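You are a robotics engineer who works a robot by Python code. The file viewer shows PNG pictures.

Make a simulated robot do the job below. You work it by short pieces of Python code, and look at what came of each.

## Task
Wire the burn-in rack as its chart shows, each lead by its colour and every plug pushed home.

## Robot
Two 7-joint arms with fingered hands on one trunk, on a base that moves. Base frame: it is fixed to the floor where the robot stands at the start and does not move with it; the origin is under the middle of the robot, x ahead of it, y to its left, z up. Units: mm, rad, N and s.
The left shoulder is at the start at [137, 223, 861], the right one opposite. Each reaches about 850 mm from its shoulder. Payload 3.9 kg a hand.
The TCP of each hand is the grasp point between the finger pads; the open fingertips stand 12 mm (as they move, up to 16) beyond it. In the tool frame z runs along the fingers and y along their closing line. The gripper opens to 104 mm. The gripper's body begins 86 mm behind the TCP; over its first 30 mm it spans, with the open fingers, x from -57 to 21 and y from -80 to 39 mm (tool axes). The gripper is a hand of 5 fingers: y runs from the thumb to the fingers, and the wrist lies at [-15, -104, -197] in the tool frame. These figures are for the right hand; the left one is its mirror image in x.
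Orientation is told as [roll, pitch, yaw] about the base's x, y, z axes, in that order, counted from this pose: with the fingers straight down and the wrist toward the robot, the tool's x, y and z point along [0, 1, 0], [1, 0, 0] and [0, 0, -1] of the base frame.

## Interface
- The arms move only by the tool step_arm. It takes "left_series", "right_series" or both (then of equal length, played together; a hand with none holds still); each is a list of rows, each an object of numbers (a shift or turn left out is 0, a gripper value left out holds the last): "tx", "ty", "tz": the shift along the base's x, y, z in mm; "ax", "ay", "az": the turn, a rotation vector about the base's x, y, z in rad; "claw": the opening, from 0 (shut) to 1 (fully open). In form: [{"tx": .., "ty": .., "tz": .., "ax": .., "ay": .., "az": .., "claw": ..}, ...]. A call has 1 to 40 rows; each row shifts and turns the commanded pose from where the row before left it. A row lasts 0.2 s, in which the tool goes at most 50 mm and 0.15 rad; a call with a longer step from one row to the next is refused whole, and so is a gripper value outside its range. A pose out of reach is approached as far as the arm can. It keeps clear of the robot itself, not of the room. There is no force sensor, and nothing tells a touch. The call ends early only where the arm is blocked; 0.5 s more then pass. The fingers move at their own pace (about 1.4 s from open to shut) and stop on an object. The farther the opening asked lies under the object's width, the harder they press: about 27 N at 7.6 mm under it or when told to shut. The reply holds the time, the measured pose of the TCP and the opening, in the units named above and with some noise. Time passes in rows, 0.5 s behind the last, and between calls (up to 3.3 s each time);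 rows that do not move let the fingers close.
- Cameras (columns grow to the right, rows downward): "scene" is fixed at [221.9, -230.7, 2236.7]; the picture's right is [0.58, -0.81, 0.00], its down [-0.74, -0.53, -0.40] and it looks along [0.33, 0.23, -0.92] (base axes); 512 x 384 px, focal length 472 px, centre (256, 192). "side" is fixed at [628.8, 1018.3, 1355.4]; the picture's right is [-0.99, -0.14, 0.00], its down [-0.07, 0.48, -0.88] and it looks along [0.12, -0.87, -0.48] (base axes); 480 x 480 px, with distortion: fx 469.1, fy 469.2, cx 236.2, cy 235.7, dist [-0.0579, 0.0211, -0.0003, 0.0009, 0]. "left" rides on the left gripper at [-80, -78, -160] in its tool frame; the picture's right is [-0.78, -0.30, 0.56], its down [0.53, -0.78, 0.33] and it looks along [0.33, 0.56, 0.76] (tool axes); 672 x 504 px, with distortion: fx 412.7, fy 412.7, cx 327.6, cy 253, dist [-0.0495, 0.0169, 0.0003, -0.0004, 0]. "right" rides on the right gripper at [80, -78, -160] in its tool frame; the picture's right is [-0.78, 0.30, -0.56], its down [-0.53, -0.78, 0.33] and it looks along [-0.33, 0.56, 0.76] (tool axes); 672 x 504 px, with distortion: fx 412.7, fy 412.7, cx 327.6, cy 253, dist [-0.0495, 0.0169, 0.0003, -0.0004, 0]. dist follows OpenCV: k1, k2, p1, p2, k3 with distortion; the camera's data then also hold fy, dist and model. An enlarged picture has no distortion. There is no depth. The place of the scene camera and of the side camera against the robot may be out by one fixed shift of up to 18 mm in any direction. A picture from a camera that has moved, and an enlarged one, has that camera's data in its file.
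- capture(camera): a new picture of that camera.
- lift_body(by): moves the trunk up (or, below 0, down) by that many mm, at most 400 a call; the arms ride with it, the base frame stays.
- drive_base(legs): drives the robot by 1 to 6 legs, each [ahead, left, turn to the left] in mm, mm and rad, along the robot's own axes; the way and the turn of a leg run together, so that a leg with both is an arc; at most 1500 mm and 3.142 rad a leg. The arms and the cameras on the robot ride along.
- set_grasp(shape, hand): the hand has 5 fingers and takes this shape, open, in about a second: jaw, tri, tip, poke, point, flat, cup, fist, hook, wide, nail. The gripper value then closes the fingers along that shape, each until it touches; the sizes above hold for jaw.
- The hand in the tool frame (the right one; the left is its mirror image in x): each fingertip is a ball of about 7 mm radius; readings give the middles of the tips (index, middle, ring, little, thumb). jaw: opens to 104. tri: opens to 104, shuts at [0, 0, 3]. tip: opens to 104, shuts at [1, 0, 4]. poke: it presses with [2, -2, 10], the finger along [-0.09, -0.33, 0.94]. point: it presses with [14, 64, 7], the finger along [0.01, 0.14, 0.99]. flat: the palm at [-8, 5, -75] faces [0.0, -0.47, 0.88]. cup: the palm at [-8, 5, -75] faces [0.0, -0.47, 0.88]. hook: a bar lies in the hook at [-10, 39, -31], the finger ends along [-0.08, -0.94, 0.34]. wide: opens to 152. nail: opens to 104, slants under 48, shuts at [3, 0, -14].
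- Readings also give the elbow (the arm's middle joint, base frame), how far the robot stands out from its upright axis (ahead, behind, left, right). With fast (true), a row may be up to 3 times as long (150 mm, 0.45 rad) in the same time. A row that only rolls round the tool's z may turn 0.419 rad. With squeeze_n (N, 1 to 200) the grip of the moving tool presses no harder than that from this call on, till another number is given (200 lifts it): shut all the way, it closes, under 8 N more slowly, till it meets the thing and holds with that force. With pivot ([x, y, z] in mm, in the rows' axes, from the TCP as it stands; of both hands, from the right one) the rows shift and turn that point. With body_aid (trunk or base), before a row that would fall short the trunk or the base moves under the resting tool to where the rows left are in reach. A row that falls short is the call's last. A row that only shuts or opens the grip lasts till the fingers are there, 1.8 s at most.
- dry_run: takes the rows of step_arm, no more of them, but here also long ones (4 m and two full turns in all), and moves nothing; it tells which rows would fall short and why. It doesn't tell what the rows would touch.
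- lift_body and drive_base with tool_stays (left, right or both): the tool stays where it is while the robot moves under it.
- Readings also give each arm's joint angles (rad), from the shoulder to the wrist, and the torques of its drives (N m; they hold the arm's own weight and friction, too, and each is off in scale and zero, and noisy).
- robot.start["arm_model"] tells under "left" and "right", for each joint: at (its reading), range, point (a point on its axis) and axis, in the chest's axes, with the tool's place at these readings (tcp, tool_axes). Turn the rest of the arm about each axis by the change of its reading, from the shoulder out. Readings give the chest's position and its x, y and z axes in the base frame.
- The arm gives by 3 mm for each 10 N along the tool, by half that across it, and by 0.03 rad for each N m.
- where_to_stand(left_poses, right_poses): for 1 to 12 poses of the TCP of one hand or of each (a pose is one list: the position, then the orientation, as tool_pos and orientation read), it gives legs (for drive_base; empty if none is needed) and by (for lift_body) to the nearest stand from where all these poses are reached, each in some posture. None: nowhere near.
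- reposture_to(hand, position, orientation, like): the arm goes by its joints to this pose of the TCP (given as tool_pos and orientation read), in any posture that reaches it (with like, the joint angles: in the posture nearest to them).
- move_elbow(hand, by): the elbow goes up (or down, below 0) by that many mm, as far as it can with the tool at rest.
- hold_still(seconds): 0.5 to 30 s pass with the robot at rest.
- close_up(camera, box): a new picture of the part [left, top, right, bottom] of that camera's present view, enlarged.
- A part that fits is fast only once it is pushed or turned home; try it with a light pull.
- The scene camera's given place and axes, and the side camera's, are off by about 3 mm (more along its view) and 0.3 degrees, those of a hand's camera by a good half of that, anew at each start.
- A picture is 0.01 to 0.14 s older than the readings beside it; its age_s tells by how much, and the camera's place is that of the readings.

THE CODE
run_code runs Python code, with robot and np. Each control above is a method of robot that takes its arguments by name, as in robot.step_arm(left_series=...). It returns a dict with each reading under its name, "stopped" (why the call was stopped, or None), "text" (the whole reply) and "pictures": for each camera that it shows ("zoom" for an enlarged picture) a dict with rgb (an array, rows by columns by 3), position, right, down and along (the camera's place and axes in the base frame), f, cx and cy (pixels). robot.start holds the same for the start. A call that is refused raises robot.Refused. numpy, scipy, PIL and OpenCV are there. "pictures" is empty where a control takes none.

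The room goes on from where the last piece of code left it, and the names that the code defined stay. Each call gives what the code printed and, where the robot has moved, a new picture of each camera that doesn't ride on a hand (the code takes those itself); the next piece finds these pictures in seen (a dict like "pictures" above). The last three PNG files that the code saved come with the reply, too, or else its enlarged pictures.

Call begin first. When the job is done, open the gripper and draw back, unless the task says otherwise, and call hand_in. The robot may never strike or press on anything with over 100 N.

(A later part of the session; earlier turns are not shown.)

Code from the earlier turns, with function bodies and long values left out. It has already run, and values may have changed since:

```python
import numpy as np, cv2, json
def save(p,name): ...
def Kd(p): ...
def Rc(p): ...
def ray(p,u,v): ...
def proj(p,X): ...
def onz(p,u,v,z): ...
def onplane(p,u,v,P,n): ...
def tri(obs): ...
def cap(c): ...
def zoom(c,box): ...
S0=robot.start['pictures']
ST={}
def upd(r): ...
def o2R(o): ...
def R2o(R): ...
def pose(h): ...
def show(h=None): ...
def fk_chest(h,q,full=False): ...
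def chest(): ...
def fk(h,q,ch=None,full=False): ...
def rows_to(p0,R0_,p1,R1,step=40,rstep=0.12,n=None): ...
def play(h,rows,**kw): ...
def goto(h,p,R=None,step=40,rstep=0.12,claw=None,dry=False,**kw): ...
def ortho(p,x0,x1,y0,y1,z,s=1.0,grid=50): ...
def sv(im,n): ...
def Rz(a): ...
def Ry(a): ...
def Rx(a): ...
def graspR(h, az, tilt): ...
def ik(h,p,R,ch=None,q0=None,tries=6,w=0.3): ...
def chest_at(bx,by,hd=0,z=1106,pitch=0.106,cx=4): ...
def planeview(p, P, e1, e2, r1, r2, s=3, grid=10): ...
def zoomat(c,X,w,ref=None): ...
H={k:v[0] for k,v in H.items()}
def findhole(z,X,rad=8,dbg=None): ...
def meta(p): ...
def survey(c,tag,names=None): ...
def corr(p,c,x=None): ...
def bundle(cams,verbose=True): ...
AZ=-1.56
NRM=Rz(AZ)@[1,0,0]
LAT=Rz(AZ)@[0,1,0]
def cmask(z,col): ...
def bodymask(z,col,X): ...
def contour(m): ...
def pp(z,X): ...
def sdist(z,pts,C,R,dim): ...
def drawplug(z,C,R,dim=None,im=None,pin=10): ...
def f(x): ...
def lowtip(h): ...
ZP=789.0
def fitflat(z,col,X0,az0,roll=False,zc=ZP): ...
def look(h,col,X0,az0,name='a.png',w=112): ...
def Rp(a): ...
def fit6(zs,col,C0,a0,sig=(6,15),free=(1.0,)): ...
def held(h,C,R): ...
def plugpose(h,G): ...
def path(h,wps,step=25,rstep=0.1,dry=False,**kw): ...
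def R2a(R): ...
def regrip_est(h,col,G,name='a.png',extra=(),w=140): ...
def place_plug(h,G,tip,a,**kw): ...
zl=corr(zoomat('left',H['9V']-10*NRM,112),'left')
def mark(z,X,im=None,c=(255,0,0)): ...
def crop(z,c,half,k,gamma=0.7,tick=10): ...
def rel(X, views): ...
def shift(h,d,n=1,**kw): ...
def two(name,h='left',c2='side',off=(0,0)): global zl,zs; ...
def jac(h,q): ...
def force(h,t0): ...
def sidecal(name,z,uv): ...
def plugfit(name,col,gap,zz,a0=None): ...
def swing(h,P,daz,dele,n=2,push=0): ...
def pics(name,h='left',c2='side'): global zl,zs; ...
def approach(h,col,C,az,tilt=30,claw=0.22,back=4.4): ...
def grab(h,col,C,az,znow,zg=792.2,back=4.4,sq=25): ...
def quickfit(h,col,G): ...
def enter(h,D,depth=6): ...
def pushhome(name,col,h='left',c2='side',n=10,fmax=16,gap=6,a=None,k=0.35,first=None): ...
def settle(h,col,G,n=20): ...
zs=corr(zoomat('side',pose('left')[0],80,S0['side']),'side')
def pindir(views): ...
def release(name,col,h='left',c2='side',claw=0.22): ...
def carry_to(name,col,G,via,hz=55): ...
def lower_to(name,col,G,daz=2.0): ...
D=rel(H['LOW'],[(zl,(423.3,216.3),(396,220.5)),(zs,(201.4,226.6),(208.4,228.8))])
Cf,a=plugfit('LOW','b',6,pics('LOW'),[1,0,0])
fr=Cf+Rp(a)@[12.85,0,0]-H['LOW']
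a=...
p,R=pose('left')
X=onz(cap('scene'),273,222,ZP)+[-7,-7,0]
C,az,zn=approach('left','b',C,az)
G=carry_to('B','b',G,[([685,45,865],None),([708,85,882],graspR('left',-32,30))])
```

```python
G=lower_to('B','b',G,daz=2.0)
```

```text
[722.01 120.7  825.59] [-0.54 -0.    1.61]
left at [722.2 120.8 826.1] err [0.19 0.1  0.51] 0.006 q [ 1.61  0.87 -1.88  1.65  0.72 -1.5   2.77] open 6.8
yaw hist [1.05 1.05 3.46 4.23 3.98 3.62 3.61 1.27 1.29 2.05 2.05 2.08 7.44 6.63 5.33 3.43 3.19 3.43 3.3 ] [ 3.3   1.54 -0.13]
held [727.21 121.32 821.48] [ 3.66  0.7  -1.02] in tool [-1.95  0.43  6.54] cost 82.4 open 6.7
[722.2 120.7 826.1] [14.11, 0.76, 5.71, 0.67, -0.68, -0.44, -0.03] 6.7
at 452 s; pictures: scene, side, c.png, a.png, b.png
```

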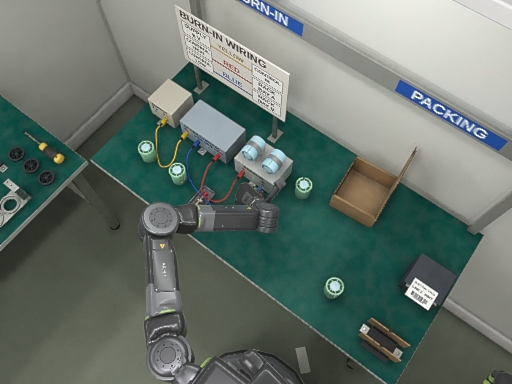

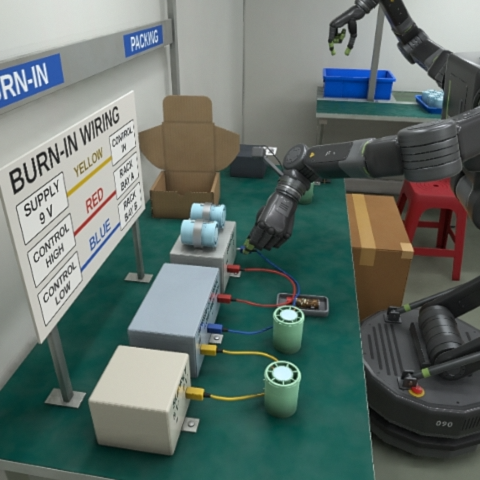

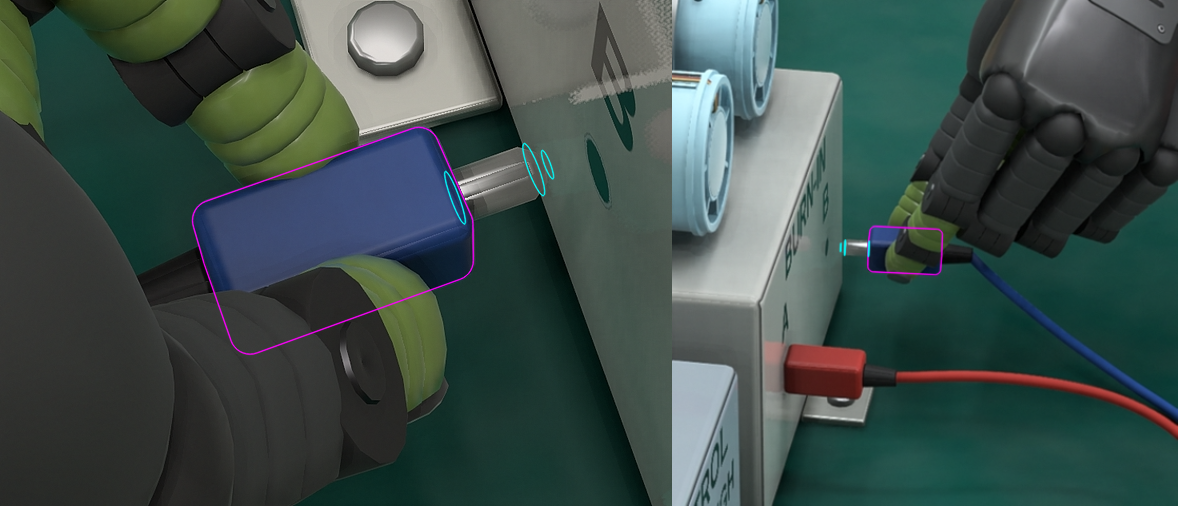

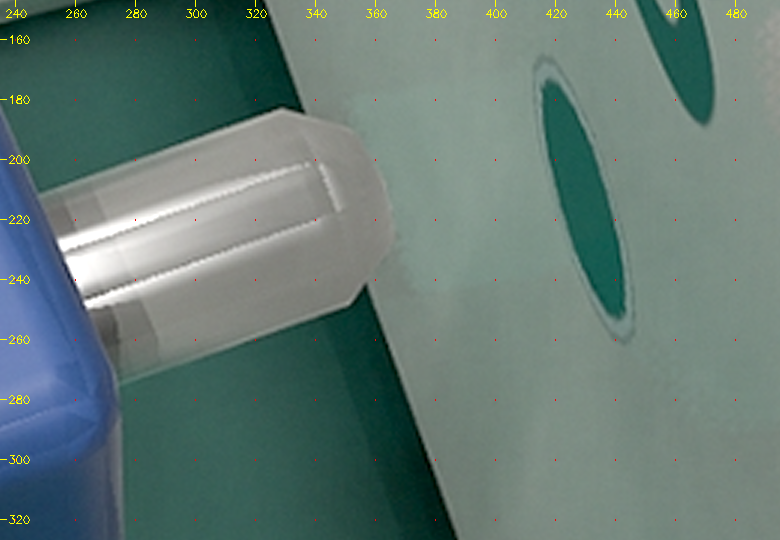

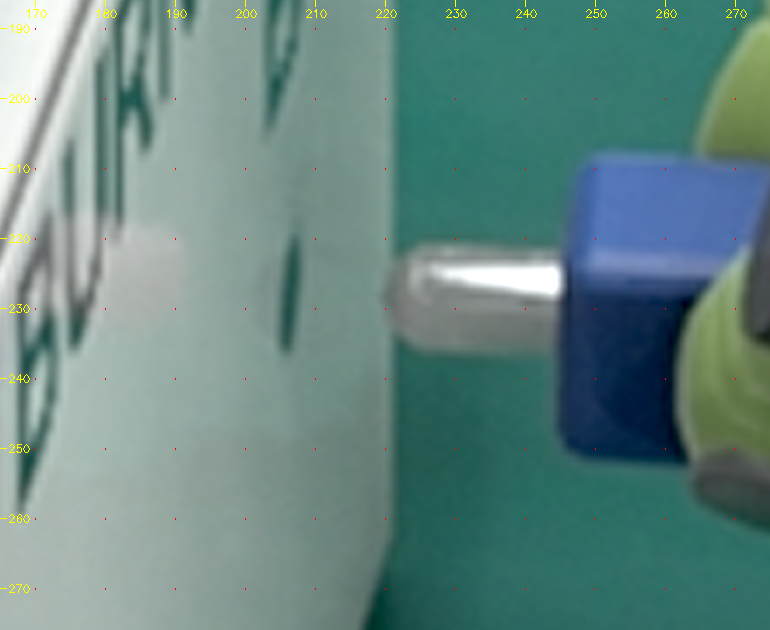

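```python
D=rel(H['B'],[(zl,(429.3,213.3),(359.5,210)),(zs,(206.4,227.6),(220.7,228.2))])
shift('left',D-2.3*NRM,2);upd(robot.hold_still(seconds=0.7))
two('B')
```

```text
hole-tip n,lat,z [ 5.55 -1.31 -1.05] res 0.13
[725.9 120.3 824.9] [14.4, 0.92, 6.09, 0.24, -0.66, -0.42, -0.02] 6.7
at 453 s; pictures: scene, side, a.png, b.png
```

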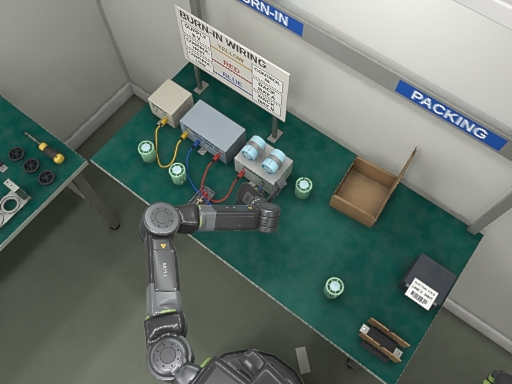

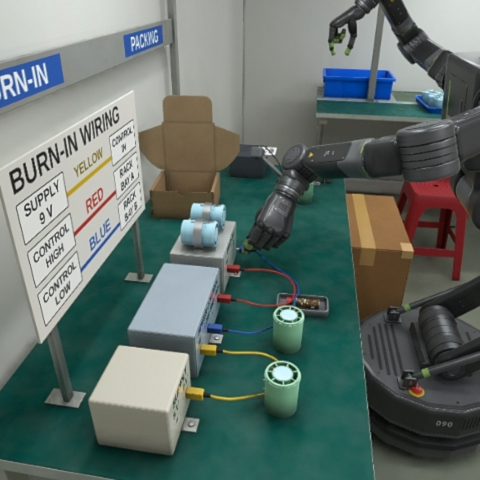

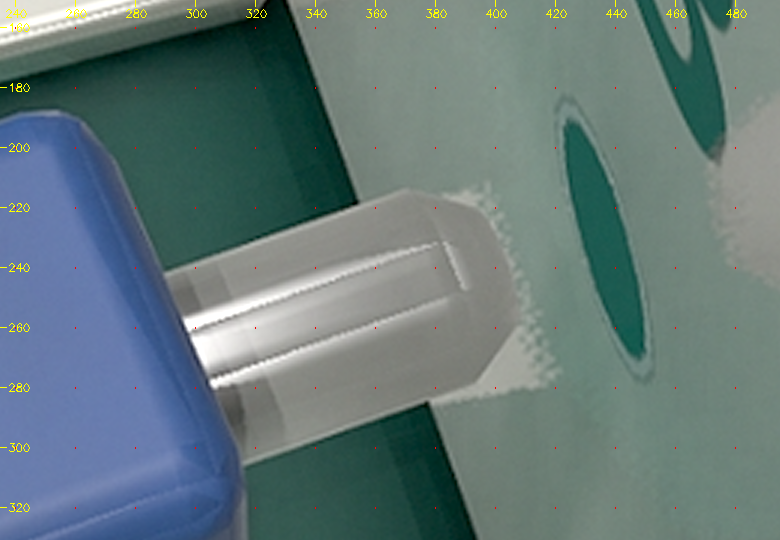

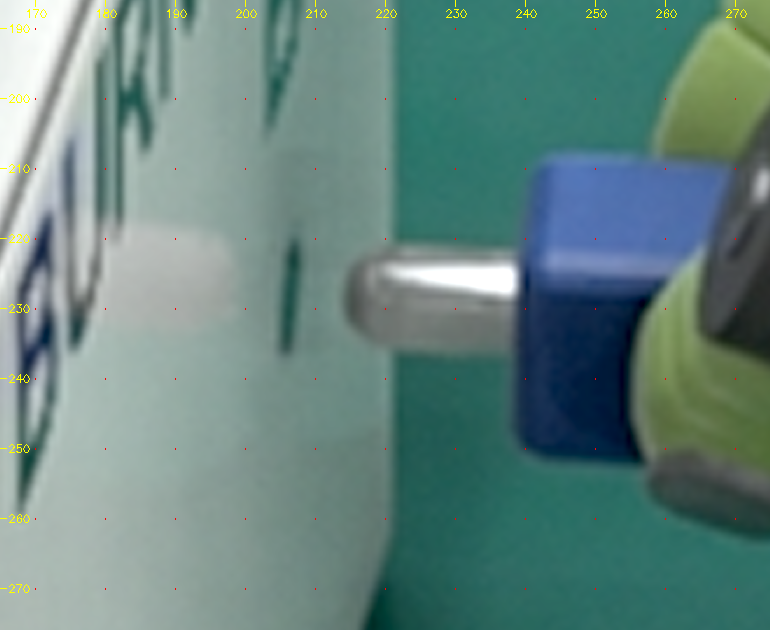

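```python
D=rel(H['B'],[(zl,(436.5,230.3),(401.5,239.8)),(zs,(206.4,227.6),(214.8,228.2))])
T0=np.array(ST['left_joint torques'])
enter('left',D)
Cf,a=plugfit('B','b',6,pics('B'),[1,0,0])
fr=Cf+Rp(a)@[12.85,0,0]-H['B']
if -fr@NRM<7.8: a=pushhome('B','b',a=a,fmax=14)
print(ST['left_joint angles'])
```

```text
hole-tip n,lat,z [ 3.05  0.07 -0.03] res 0.18
[731.5 119.5 825.6] [ 3.38 -0.63 -0.06] [-1.4, 9.1, 4.3] [-1.7, -12.1, 2.8]
angles [4.82 0.45 3.96] front-hole [-6.22 -0.29 -0.68] cost 78.3
0 F [ 5.57 -0.33  0.06] angles [ 2.41 -0.04 16.72] front-hole [-5.84  0.44  1.17] cost 76.8
1 F [ 7.84 -0.76 -0.88] angles [ 0.75  0.61 16.19] front-hole [-3.78 -0.16  0.63] cost 76.7
2 F [ 9.6  -0.84 -1.09] angles [-0.42 -0.14 17.09] front-hole [-2.64  0.85  1.32] cost 76.9
3 F [ 8.18 -1.6  -1.08] angles [ 2.06 -4.41 13.76] front-hole [-1.19  1.54  1.43] cost 84.1
4 F [ 9.83 -1.02 -1.28] angles [ 1.82 -4.31 13.54] front-hole [0.12 0.67 0.94] cost 72.4
5 F [12.19 -0.12 -2.03] angles [-0.73  1.63  3.84] front-hole [ 0.92  0.17 -0.65] cost 71.8
6 F [14.1  -0.72 -0.03] angles [ 1.26 -2.99  5.61] front-hole [ 0.83  0.23 -0.52] cost 76.8
total [-3.75  1.52 14.  ]
[1.595, 0.852, -1.871, 1.592, 0.688, -1.428, 2.712]
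at 458 s; pictures: scene, side, c.png, a.png, b.png
```

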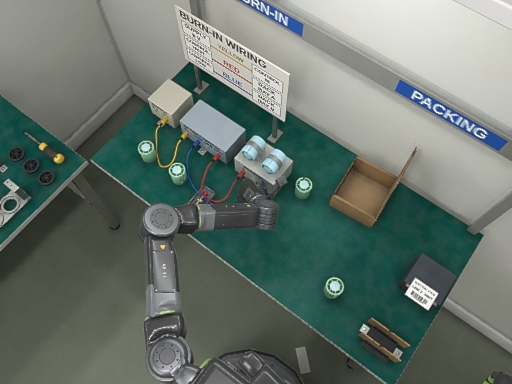

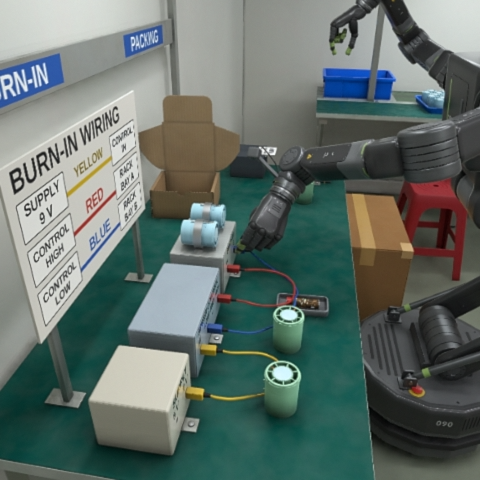

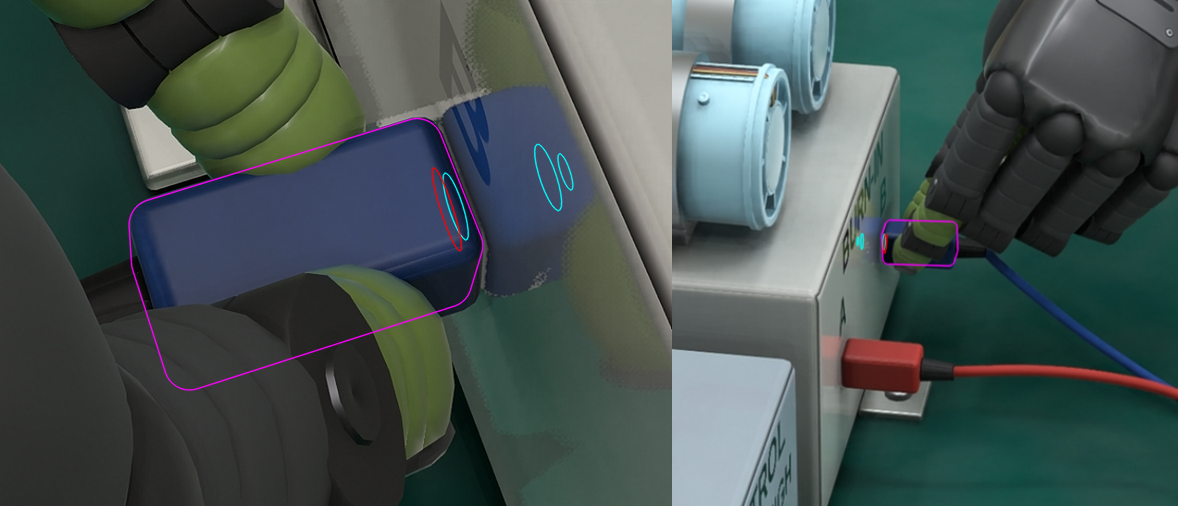

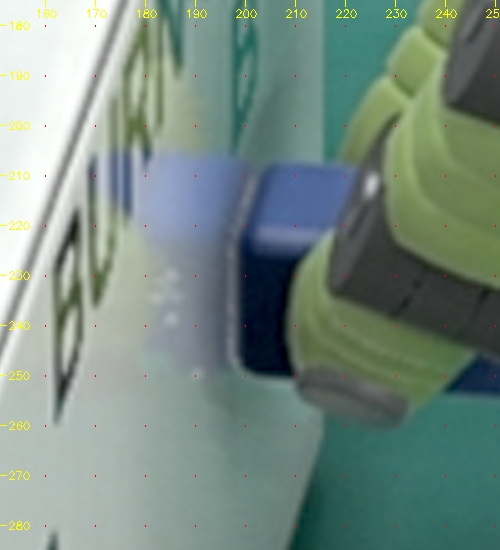

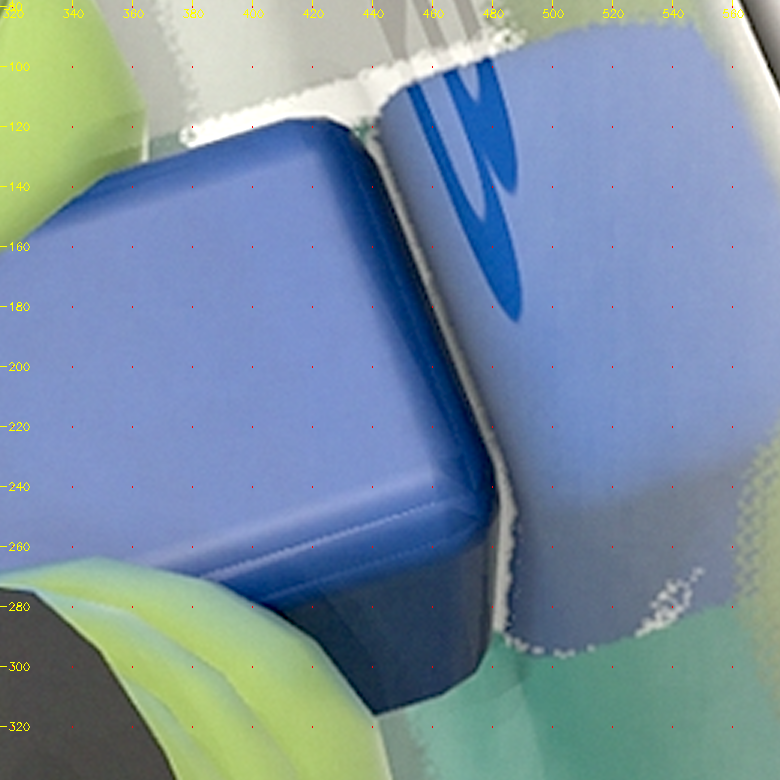

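```python
release('B','b')
p,R=pose('left')
path('left',[(p+[-3,0,25],None),(p+[-10,0,110],None)],step=15)
save(zoom('scene',[130,90,310,225]),'c.png')
```

```text
pull [-3.66 -2.07  0.41] angles [ 3.86  2.44 -2.78] front-hole [ 0.72 -0.69 -0.29] cost 83.8
press [13.87 -1.13 -0.69]
ease [ 9.47 -1.19 -2.26]
open [-0.28 -0.06  0.21] angles [-0.61  1.22 17.3 ] front-hole [1.76 0.83 1.25] cost 54.9
left at [733.2 121.7 936.2] err [1.1 1.2 2.5] 0.001 q [ 1.82  0.94 -1.82  1.74  0.81 -1.56  2.56] open 23.8
at 468 s; pictures: scene, side, a.png, b.png, c.png
```

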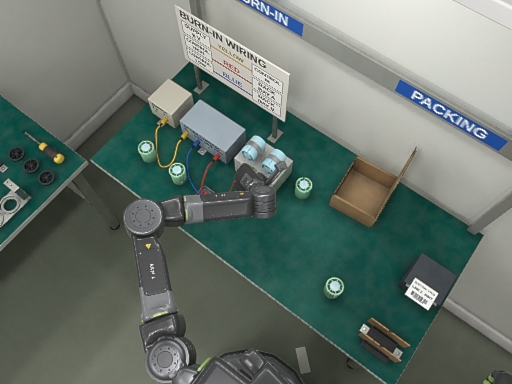

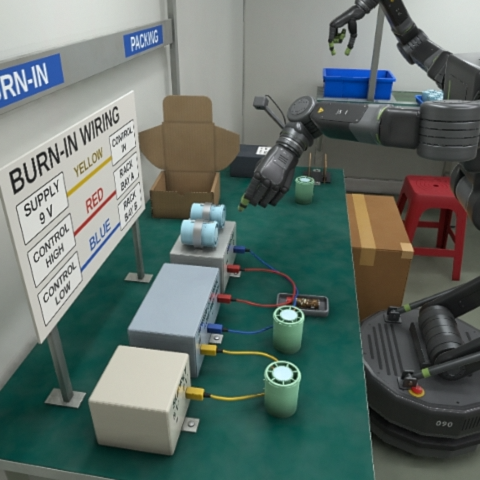

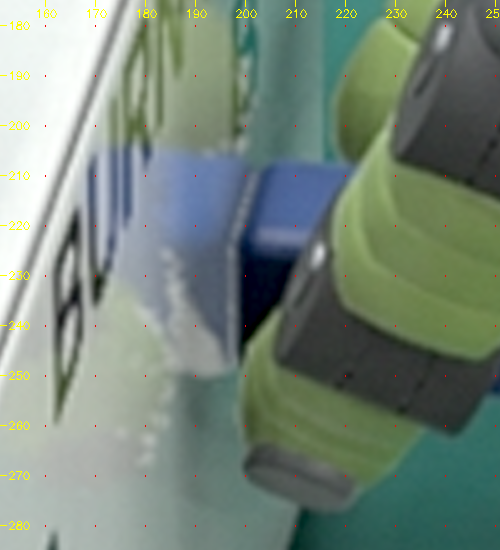

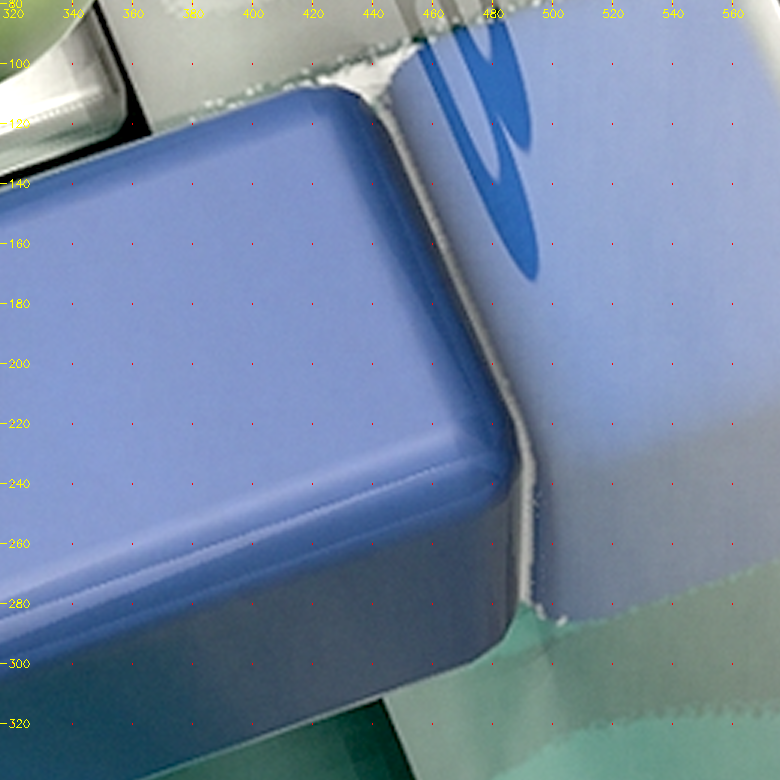

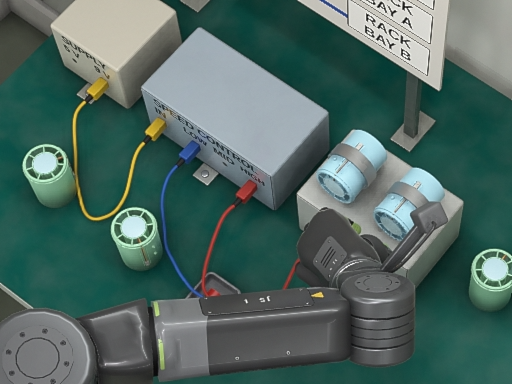

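```python
names=['B','A','HIGH','LOW','IN','9V'];top=[];side=[]
for n in names:
    goto('left',H[n]+[-12,35,0]+np.array([0,0,120]),graspR('left',-12,35),step=30)
    upd(robot.hold_still(seconds=0.5))
    z=corr(zoomat('left',H[n]-8*NRM,112),'left');top.append(cv2.putText(crop(z,proj(z,H[n]-6*NRM)[0],(130,100),1.5,tick=1000),n,(5,20),0,0.7,(255,255,255),2))
path('left',[([640,380,1050],graspR('left',-40,30)),([560,100,1100],graspR('left',-80,20))],step=35)
for n in names:
    z=corr(zoomat('side',H[n]-8*NRM,80,S0['side']),'side');side.append(cv2.putText(crop(z,proj(z,H[n]-6*NRM)[0],(65,50),3,tick=1000),n,(5,20),0,0.7,(255,255,255),2))
sv(np.vstack([np.hstack(top[:3]),np.hstack(top[3:])]),'a.png');sv(np.vstack([np.hstack(side[:3]),np.hstack(side[3:])]),'b.png')
```

```text
left at [742.  154.4 940.7] [-0.609, -0.002, 1.352] err [-0.13 -0.84 -0.49] 0.01 q [ 1.81  1.08 -1.81  1.75  0.75 -1.33  2.38]
left at [744.5 233.6 940.2] [-0.609, -0.001, 1.363] err [ 0.01 -1.57 -0.31] 0.003 q [ 1.78  1.18 -1.78  1.61  0.78 -1.17  2.22]
left at [746.1 341.3 941.3] [-0.612, -0.004, 1.363] err [-1.21  1.16  1.17] 0.004 q [ 1.74  1.25 -1.71  1.33  0.89 -0.96  1.92]
left at [750.2 426.1 938.1] [-0.612, -0.002, 1.363] err [ 0.5  -2.13 -1.69] 0.003 q [ 1.77  1.19 -1.79  0.98  1.13 -0.76  1.61]
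left at [750.6 481.1 938.8] [-0.611, 0.004, 1.36] err [-0.53 -1.19 -0.85] 0.004 q [ 1.69  1.07 -1.69  0.58  1.41 -0.69  1.2 ]
left at [752.6 503.8 939.6] [-0.613, 0.005, 1.36] err [ -1.12 -71.79   0.36] 0.006 q [ 1.64  0.92 -1.56  0.2   1.59 -0.69  0.85]
left at [ 559.7  100.1 1099.6] err [-0.3  0.1 -0.4] 0.009 q [ 1.95  1.5  -1.26  2.    1.65 -1.4   0.84] open 23.8
at 482 s; pictures: scene, side, a.png, b.png
```

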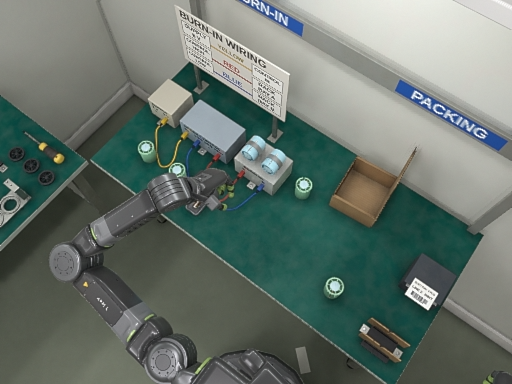

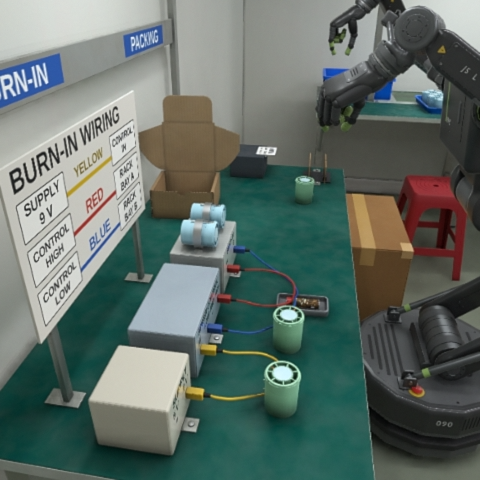

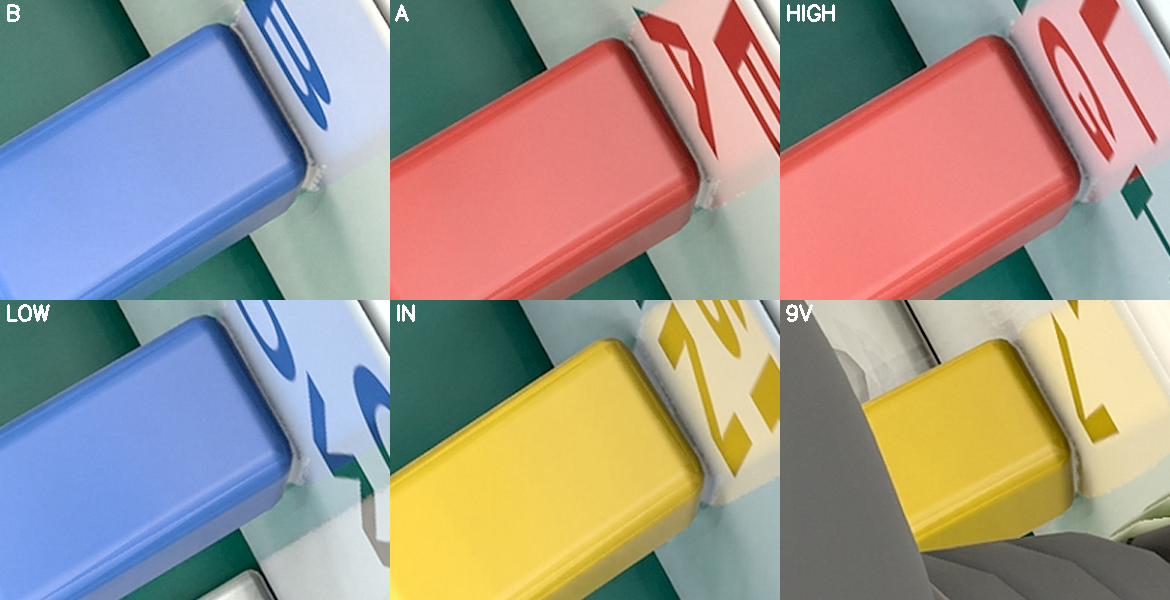

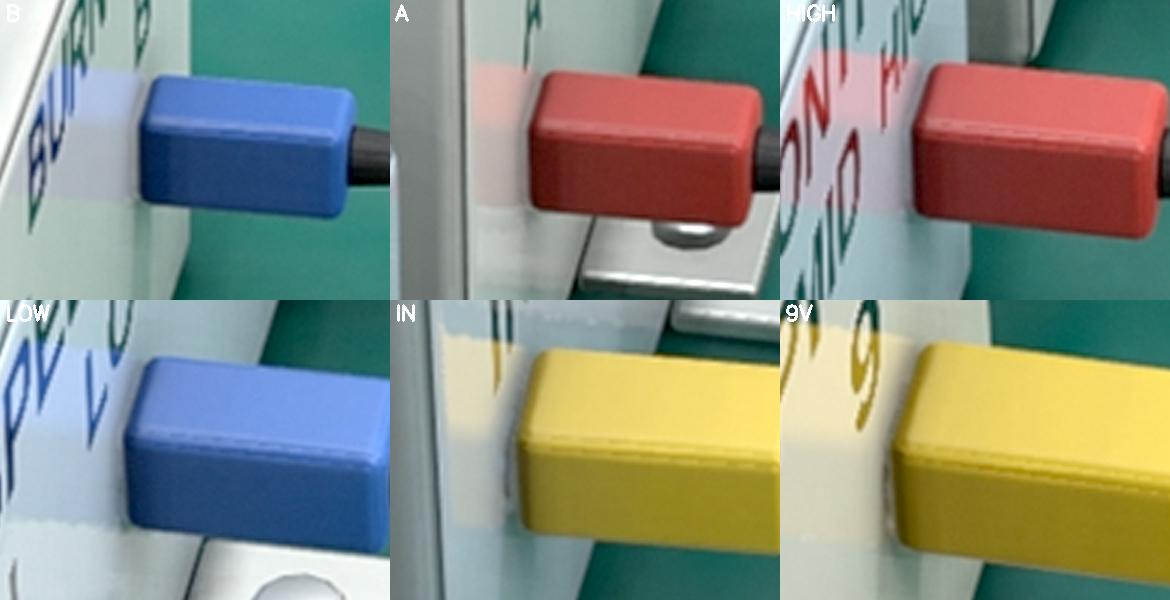

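```python
r=upd(robot.drive_base(legs=[[0,150,0]]));print(ST['robot x, y, heading'])
Rt=graspR('left',AZ+2,30)
pg=H['IN']-(12.85+0.4+5.0)*NRM+[0,0,4.0]+0.3*LAT
path('left',[([680,400,980],graspR('left',-25,30)),(pg+[-6,0,70],Rt),(pg+[-2,0,25],Rt)],step=25)
upd(robot.hold_still(seconds=0.5))
Cf,a=plugfit('IN','y',0.4,pics('IN'))
print(pose('left')[0],lowtip('left'),Cf,ST['left_opening'])
```

```text
[138.4, -106.4, -0.001]
left at [742.5 447.3 851. ] err [-0.39 -0.78  2.35] 0.006 q [ 1.46  1.1  -1.56  1.35  0.7  -1.2   2.24] open 23.8
angles [ 2.79  0.59 -4.67] front-hole [-0.3   0.29 -0.25] cost 125.8
[742.5 447.3 851.1] [[744.03 466.29 847.22]
 [744.33 428.2  848.72]] [749.99 447.31 819.27] 23.8
at 489 s; pictures: scene, side, c.png
```

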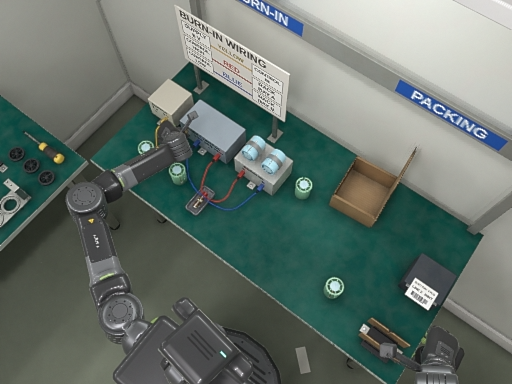

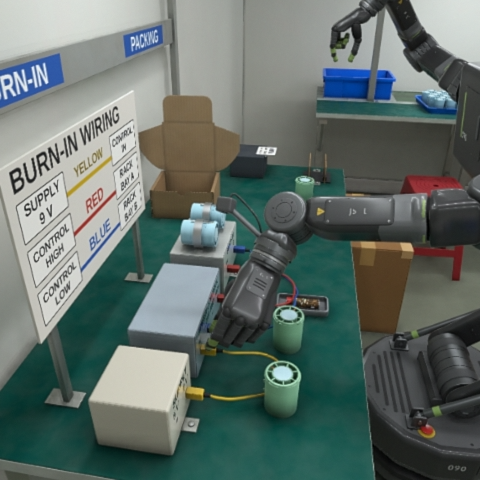

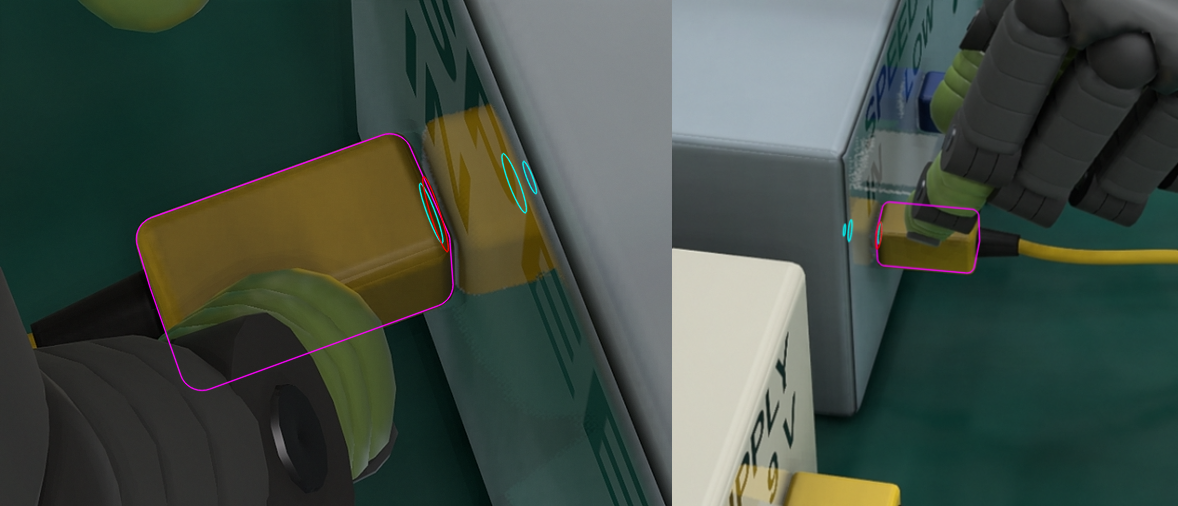

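```python
p,R=pose('left');tg=Cf-5.3*NRM+[0,0,4.5]+1.0*LAT;shift('left',tg-p,3)
T0=np.array(ST['left_joint torques'])
Cf,a=plugfit('IN','y',0.4,pics('IN'));print(lowtip('left'),Cf)
play('left',[{'claw':0.0}],squeeze_n=22);upd(robot.hold_still(seconds=0.5));print(force('left',T0),ST['left_opening'])
Cf,a=plugfit('IN','y',0.4,pics('IN'))
a=pushhome('IN','y',a=a,gap=0.4,fmax=12,n=8)
```

```text
angles [ 3.75 -1.33 -5.56] front-hole [ 0.29 -0.37  0.09] cost 104.6
[[744.33 468.39 820.32]
 [744.63 430.3  821.82]] [750.57 446.42 820.05]
[ 1.31 -0.55 -0.36] 5.4
angles [ 1.61 -0.45 -5.15] front-hole [ 0.27 -0.38  0.67] cost 110.2
0 F [ 5.17  0.86 -1.16] angles [ 0.19 -0.46 -4.16] front-hole [-0.8  -0.09 -0.06] cost 110.7
1 F [6.96 0.67 0.09] angles [-0.92  0.26 -3.39] front-hole [0.38 0.58 0.98] cost 103.7
2 F [ 8.95 -0.43  1.24] angles [-2.17  0.88 -1.6 ] front-hole [-0.39  0.73  0.99] cost 93.1
3 F [12.68  0.53  1.28] angles [-2.09  0.59 -2.59] front-hole [-0.36 -0.38  0.55] cost 80.3
total [ 0.45 -0.08  8.  ]
at 494 s; pictures: scene, side, c.png, a.png, b.png
```

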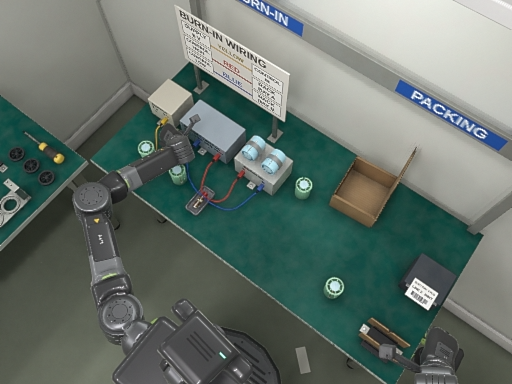

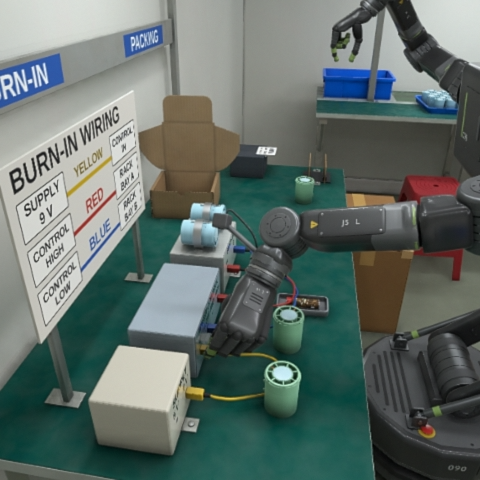

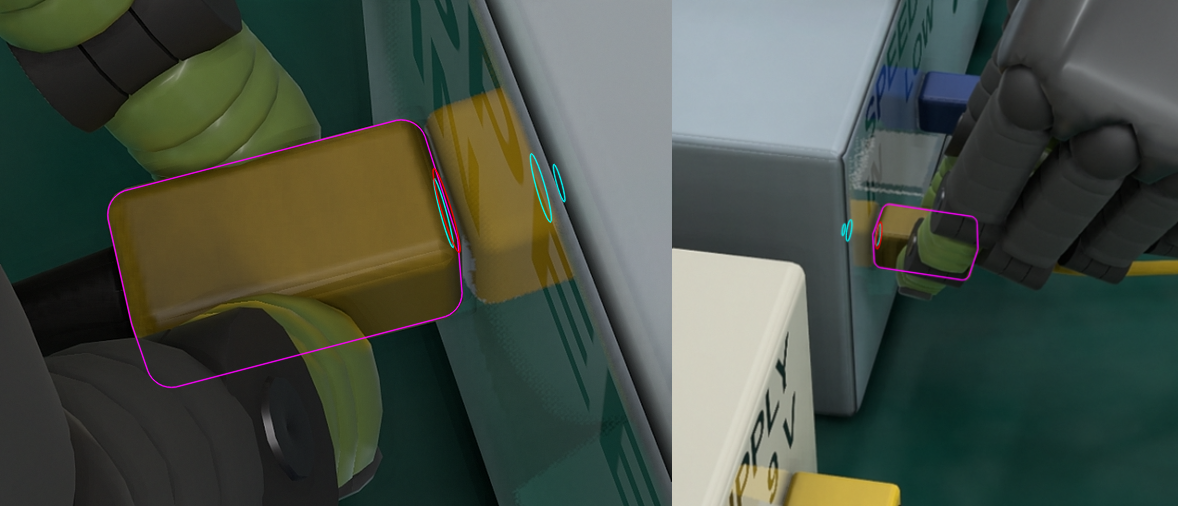

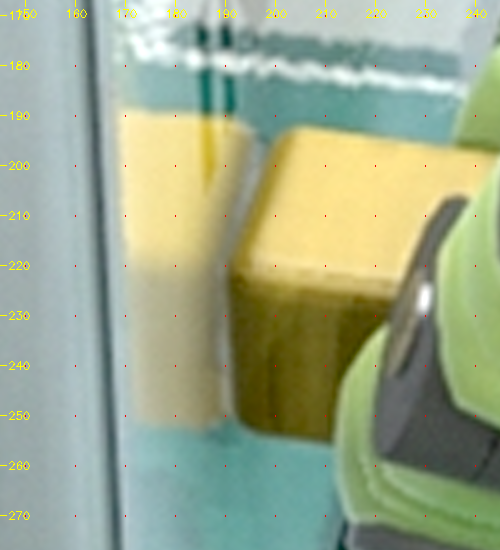

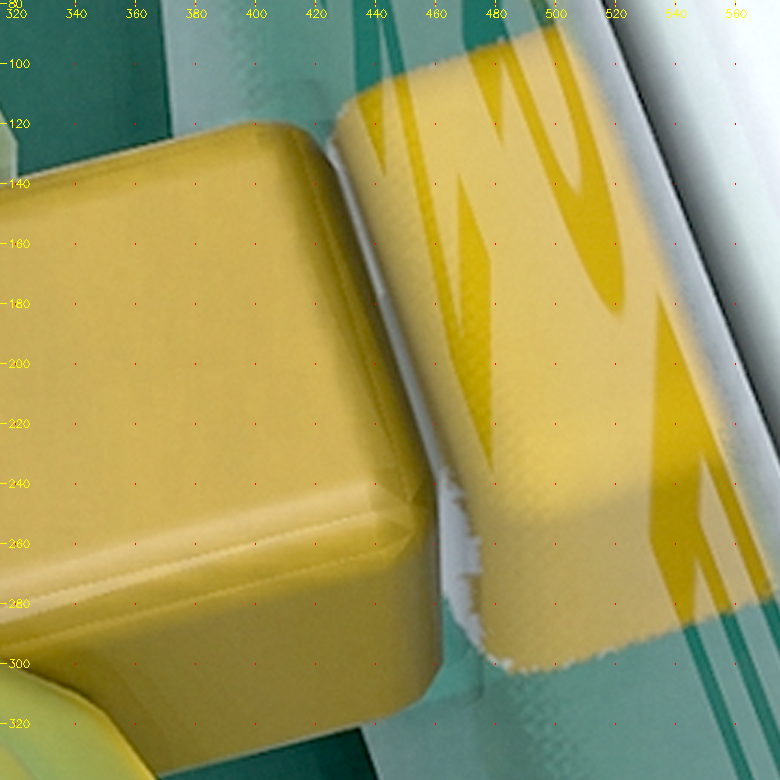

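```python
swing('left',H['IN'],1.2,0,2,push=-2.5);print(force('left',T0),end=' ')
Cf,a=plugfit('IN','y',0.3,pics('IN'))
for i in range(3):
    e=a[0]-AZ
    if abs(e)<0.7: break
    swing('left',H['IN'],-0.7*e,0,1);print(force('left',T0),end=' ');Cf,a=plugfit('IN','y',0.3,pics('IN'))
play('left',[{'claw':0.22}]);Cf,a=plugfit('IN','y',0.3,pics('IN'))
sv(crop(zs,proj(zs,H['IN'])[0],(50,55),5),'a.png');sv(crop(zl,proj(zl,H['IN'])[0],(130,130),3,tick=20),'b.png')
```

```text
[10.46 -0.1  -0.03] angles [-0.98  1.31 -2.9 ] front-hole [-0.72 -0.77  1.04] cost 108.7
[10.02  0.57 -0.21] angles [ 0.03  0.57 -3.86] front-hole [-0.85 -0.55  0.63] cost 108.0
angles [ 1.15 -1.59 -2.1 ] front-hole [-0.73  0.43  0.42] cost 90.4
at 497 s; pictures: scene, side, c.png, a.png, b.png
```

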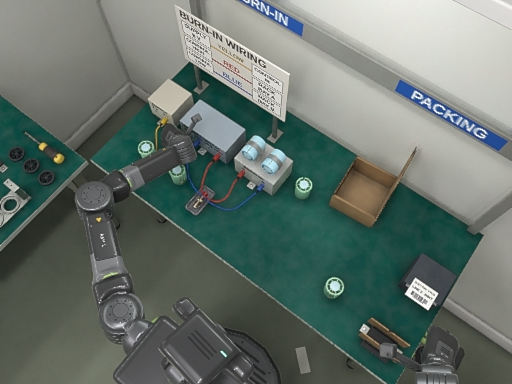

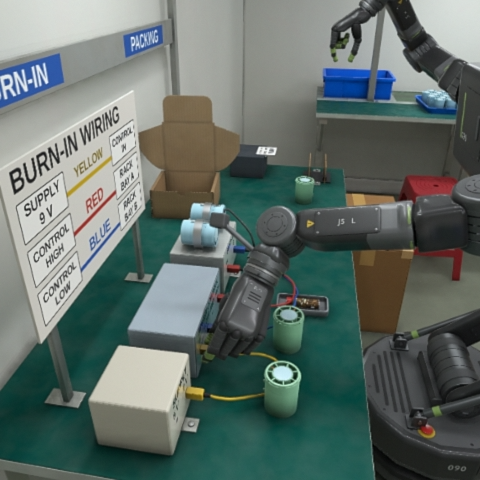

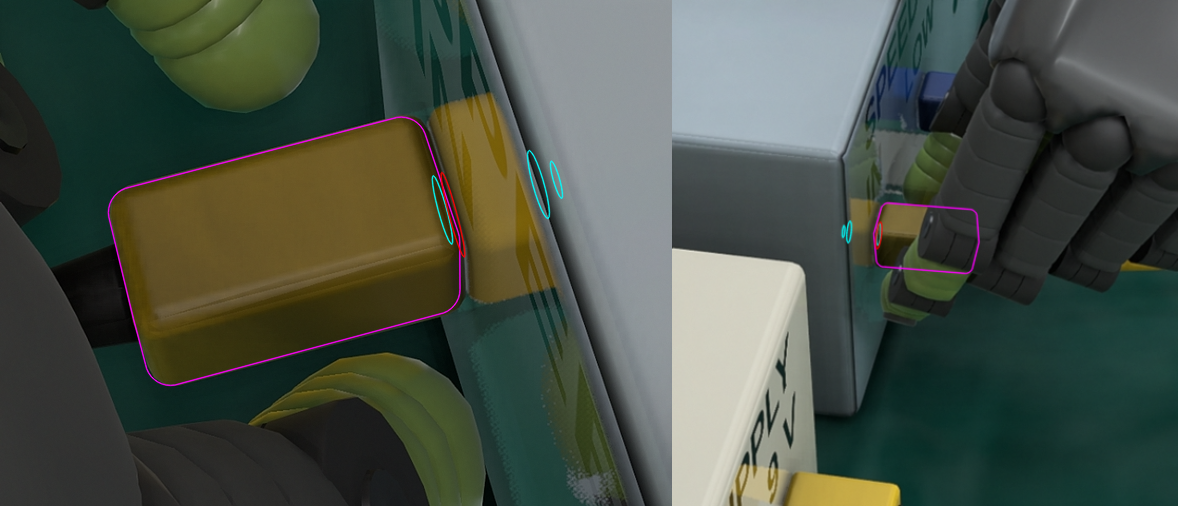

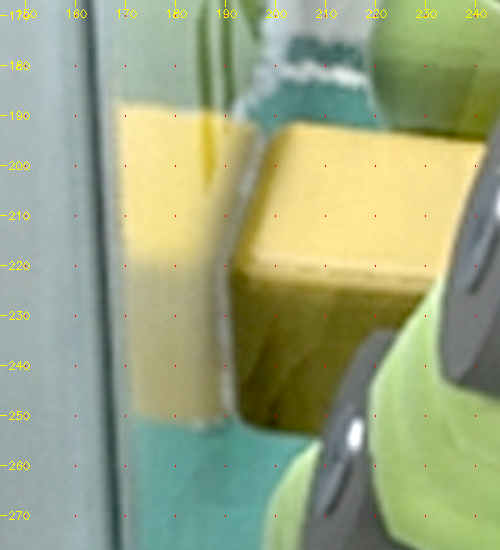

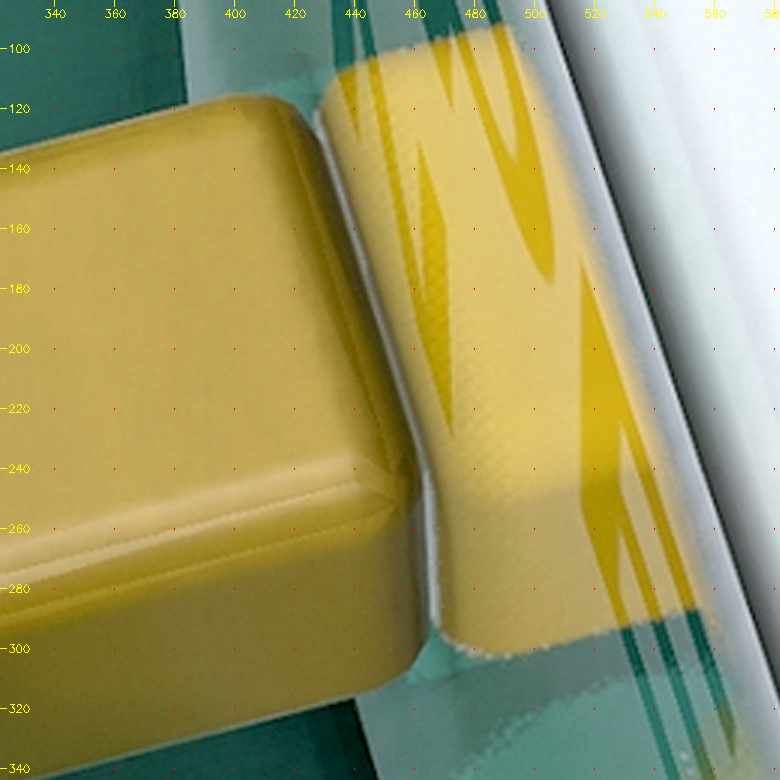

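```python
p,R=pose('left')
path('left',[(p+[-4,0,25],None),(p+[-12,0,110],None),([640,380,1050],graspR('left',-40,30)),([560,260,1120],graspR('left',-80,20))],step=20)
upd(robot.step_arm(left_series=[{'claw':1.0}],right_series=[{'claw':1.0}]))
upd(robot.drive_base(legs=[[-160,0,0]]))
upd(robot.hold_still(seconds=5));show()
side=[]
for n in names:
    z=corr(zoomat('side',H[n]-8*NRM,80,S0['side']),'side');side.append(cv2.putText(crop(z,proj(z,H[n]-6*NRM)[0],(65,50),3,tick=1000),n,(5,20),0,0.7,(255,255,255),2))
sv(np.vstack([np.hstack(side[:3]),np.hstack(side[3:])]),'a.png')
save(zoom('scene',[130,85,320,228]),'b.png')
s1=np.asarray(cap('side')['rgb']).astype(int);s0=np.asarray(S0['side']['rgb']).astype(int)
c1=np.asarray(cap('scene')['rgb']).astype(int);c0=np.asarray(S0['scene']['rgb']).astype(int)
d1=np.clip(abs(s1-s0)*3,0,255).astype(np.uint8);d2=np.clip(abs(c1-c0)*3,0,255).astype(np.uint8)
sv(np.hstack([d1,cv2.resize(d2,(640,480))]),'c.png')
```

```text
left at [ 562.   259.3 1118. ] err [ 2.  -0.7 -2. ] 0.007 q [ 1.89  1.47 -1.14  1.94  1.65 -1.47  0.81] open 25.7
left [401.1, 259.8, 1120.3] [-0.348, -0.002, 0.181] open 92.3 q [1.89, 1.471, -1.136, 1.943, 1.651, -1.47, 0.812] elbow [62.4, 437.5, 1128.2]
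right [352.3, -470.0, 1150.0] [0.005, 0.003, 0.0] open 98.3 q [2.117, 1.372, -1.173, 2.026, -1.511, 1.772, -2.487] elbow [86.5, -652.9, 1150.3]
at 519 s; pictures: scene, side, a.png, b.png, c.png
```

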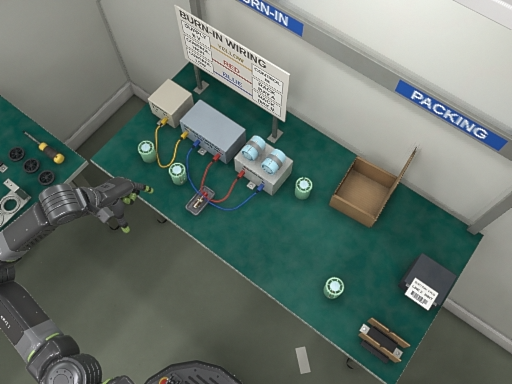

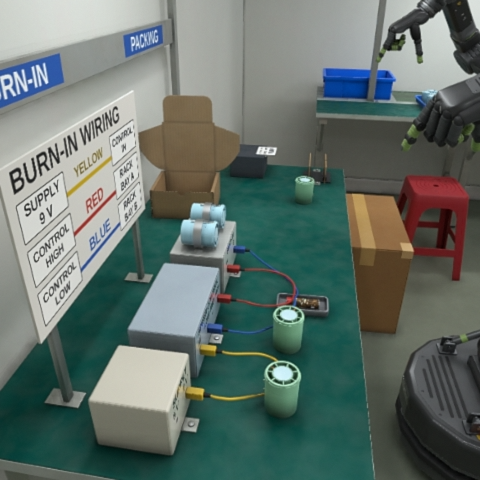

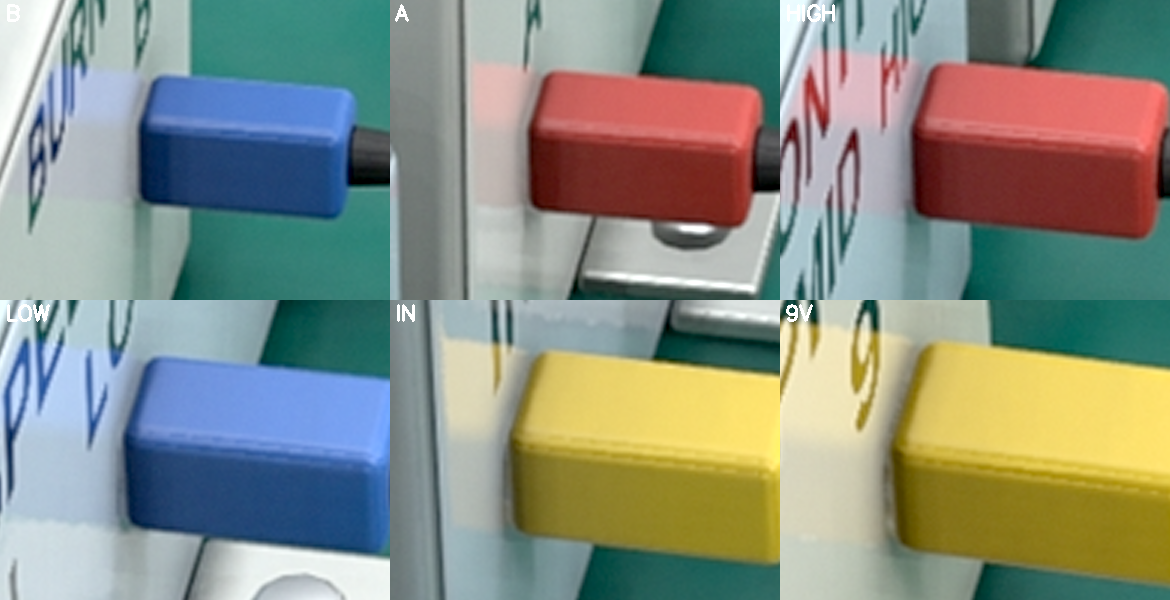

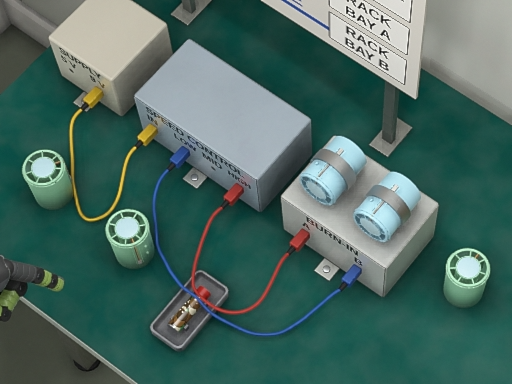

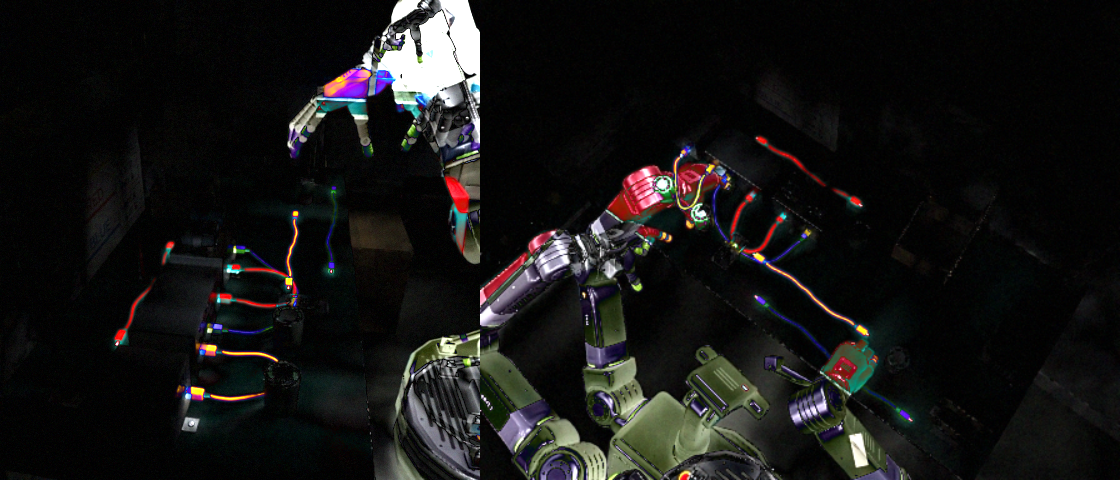

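Request:
hand_in()

```text
Handed in.
```

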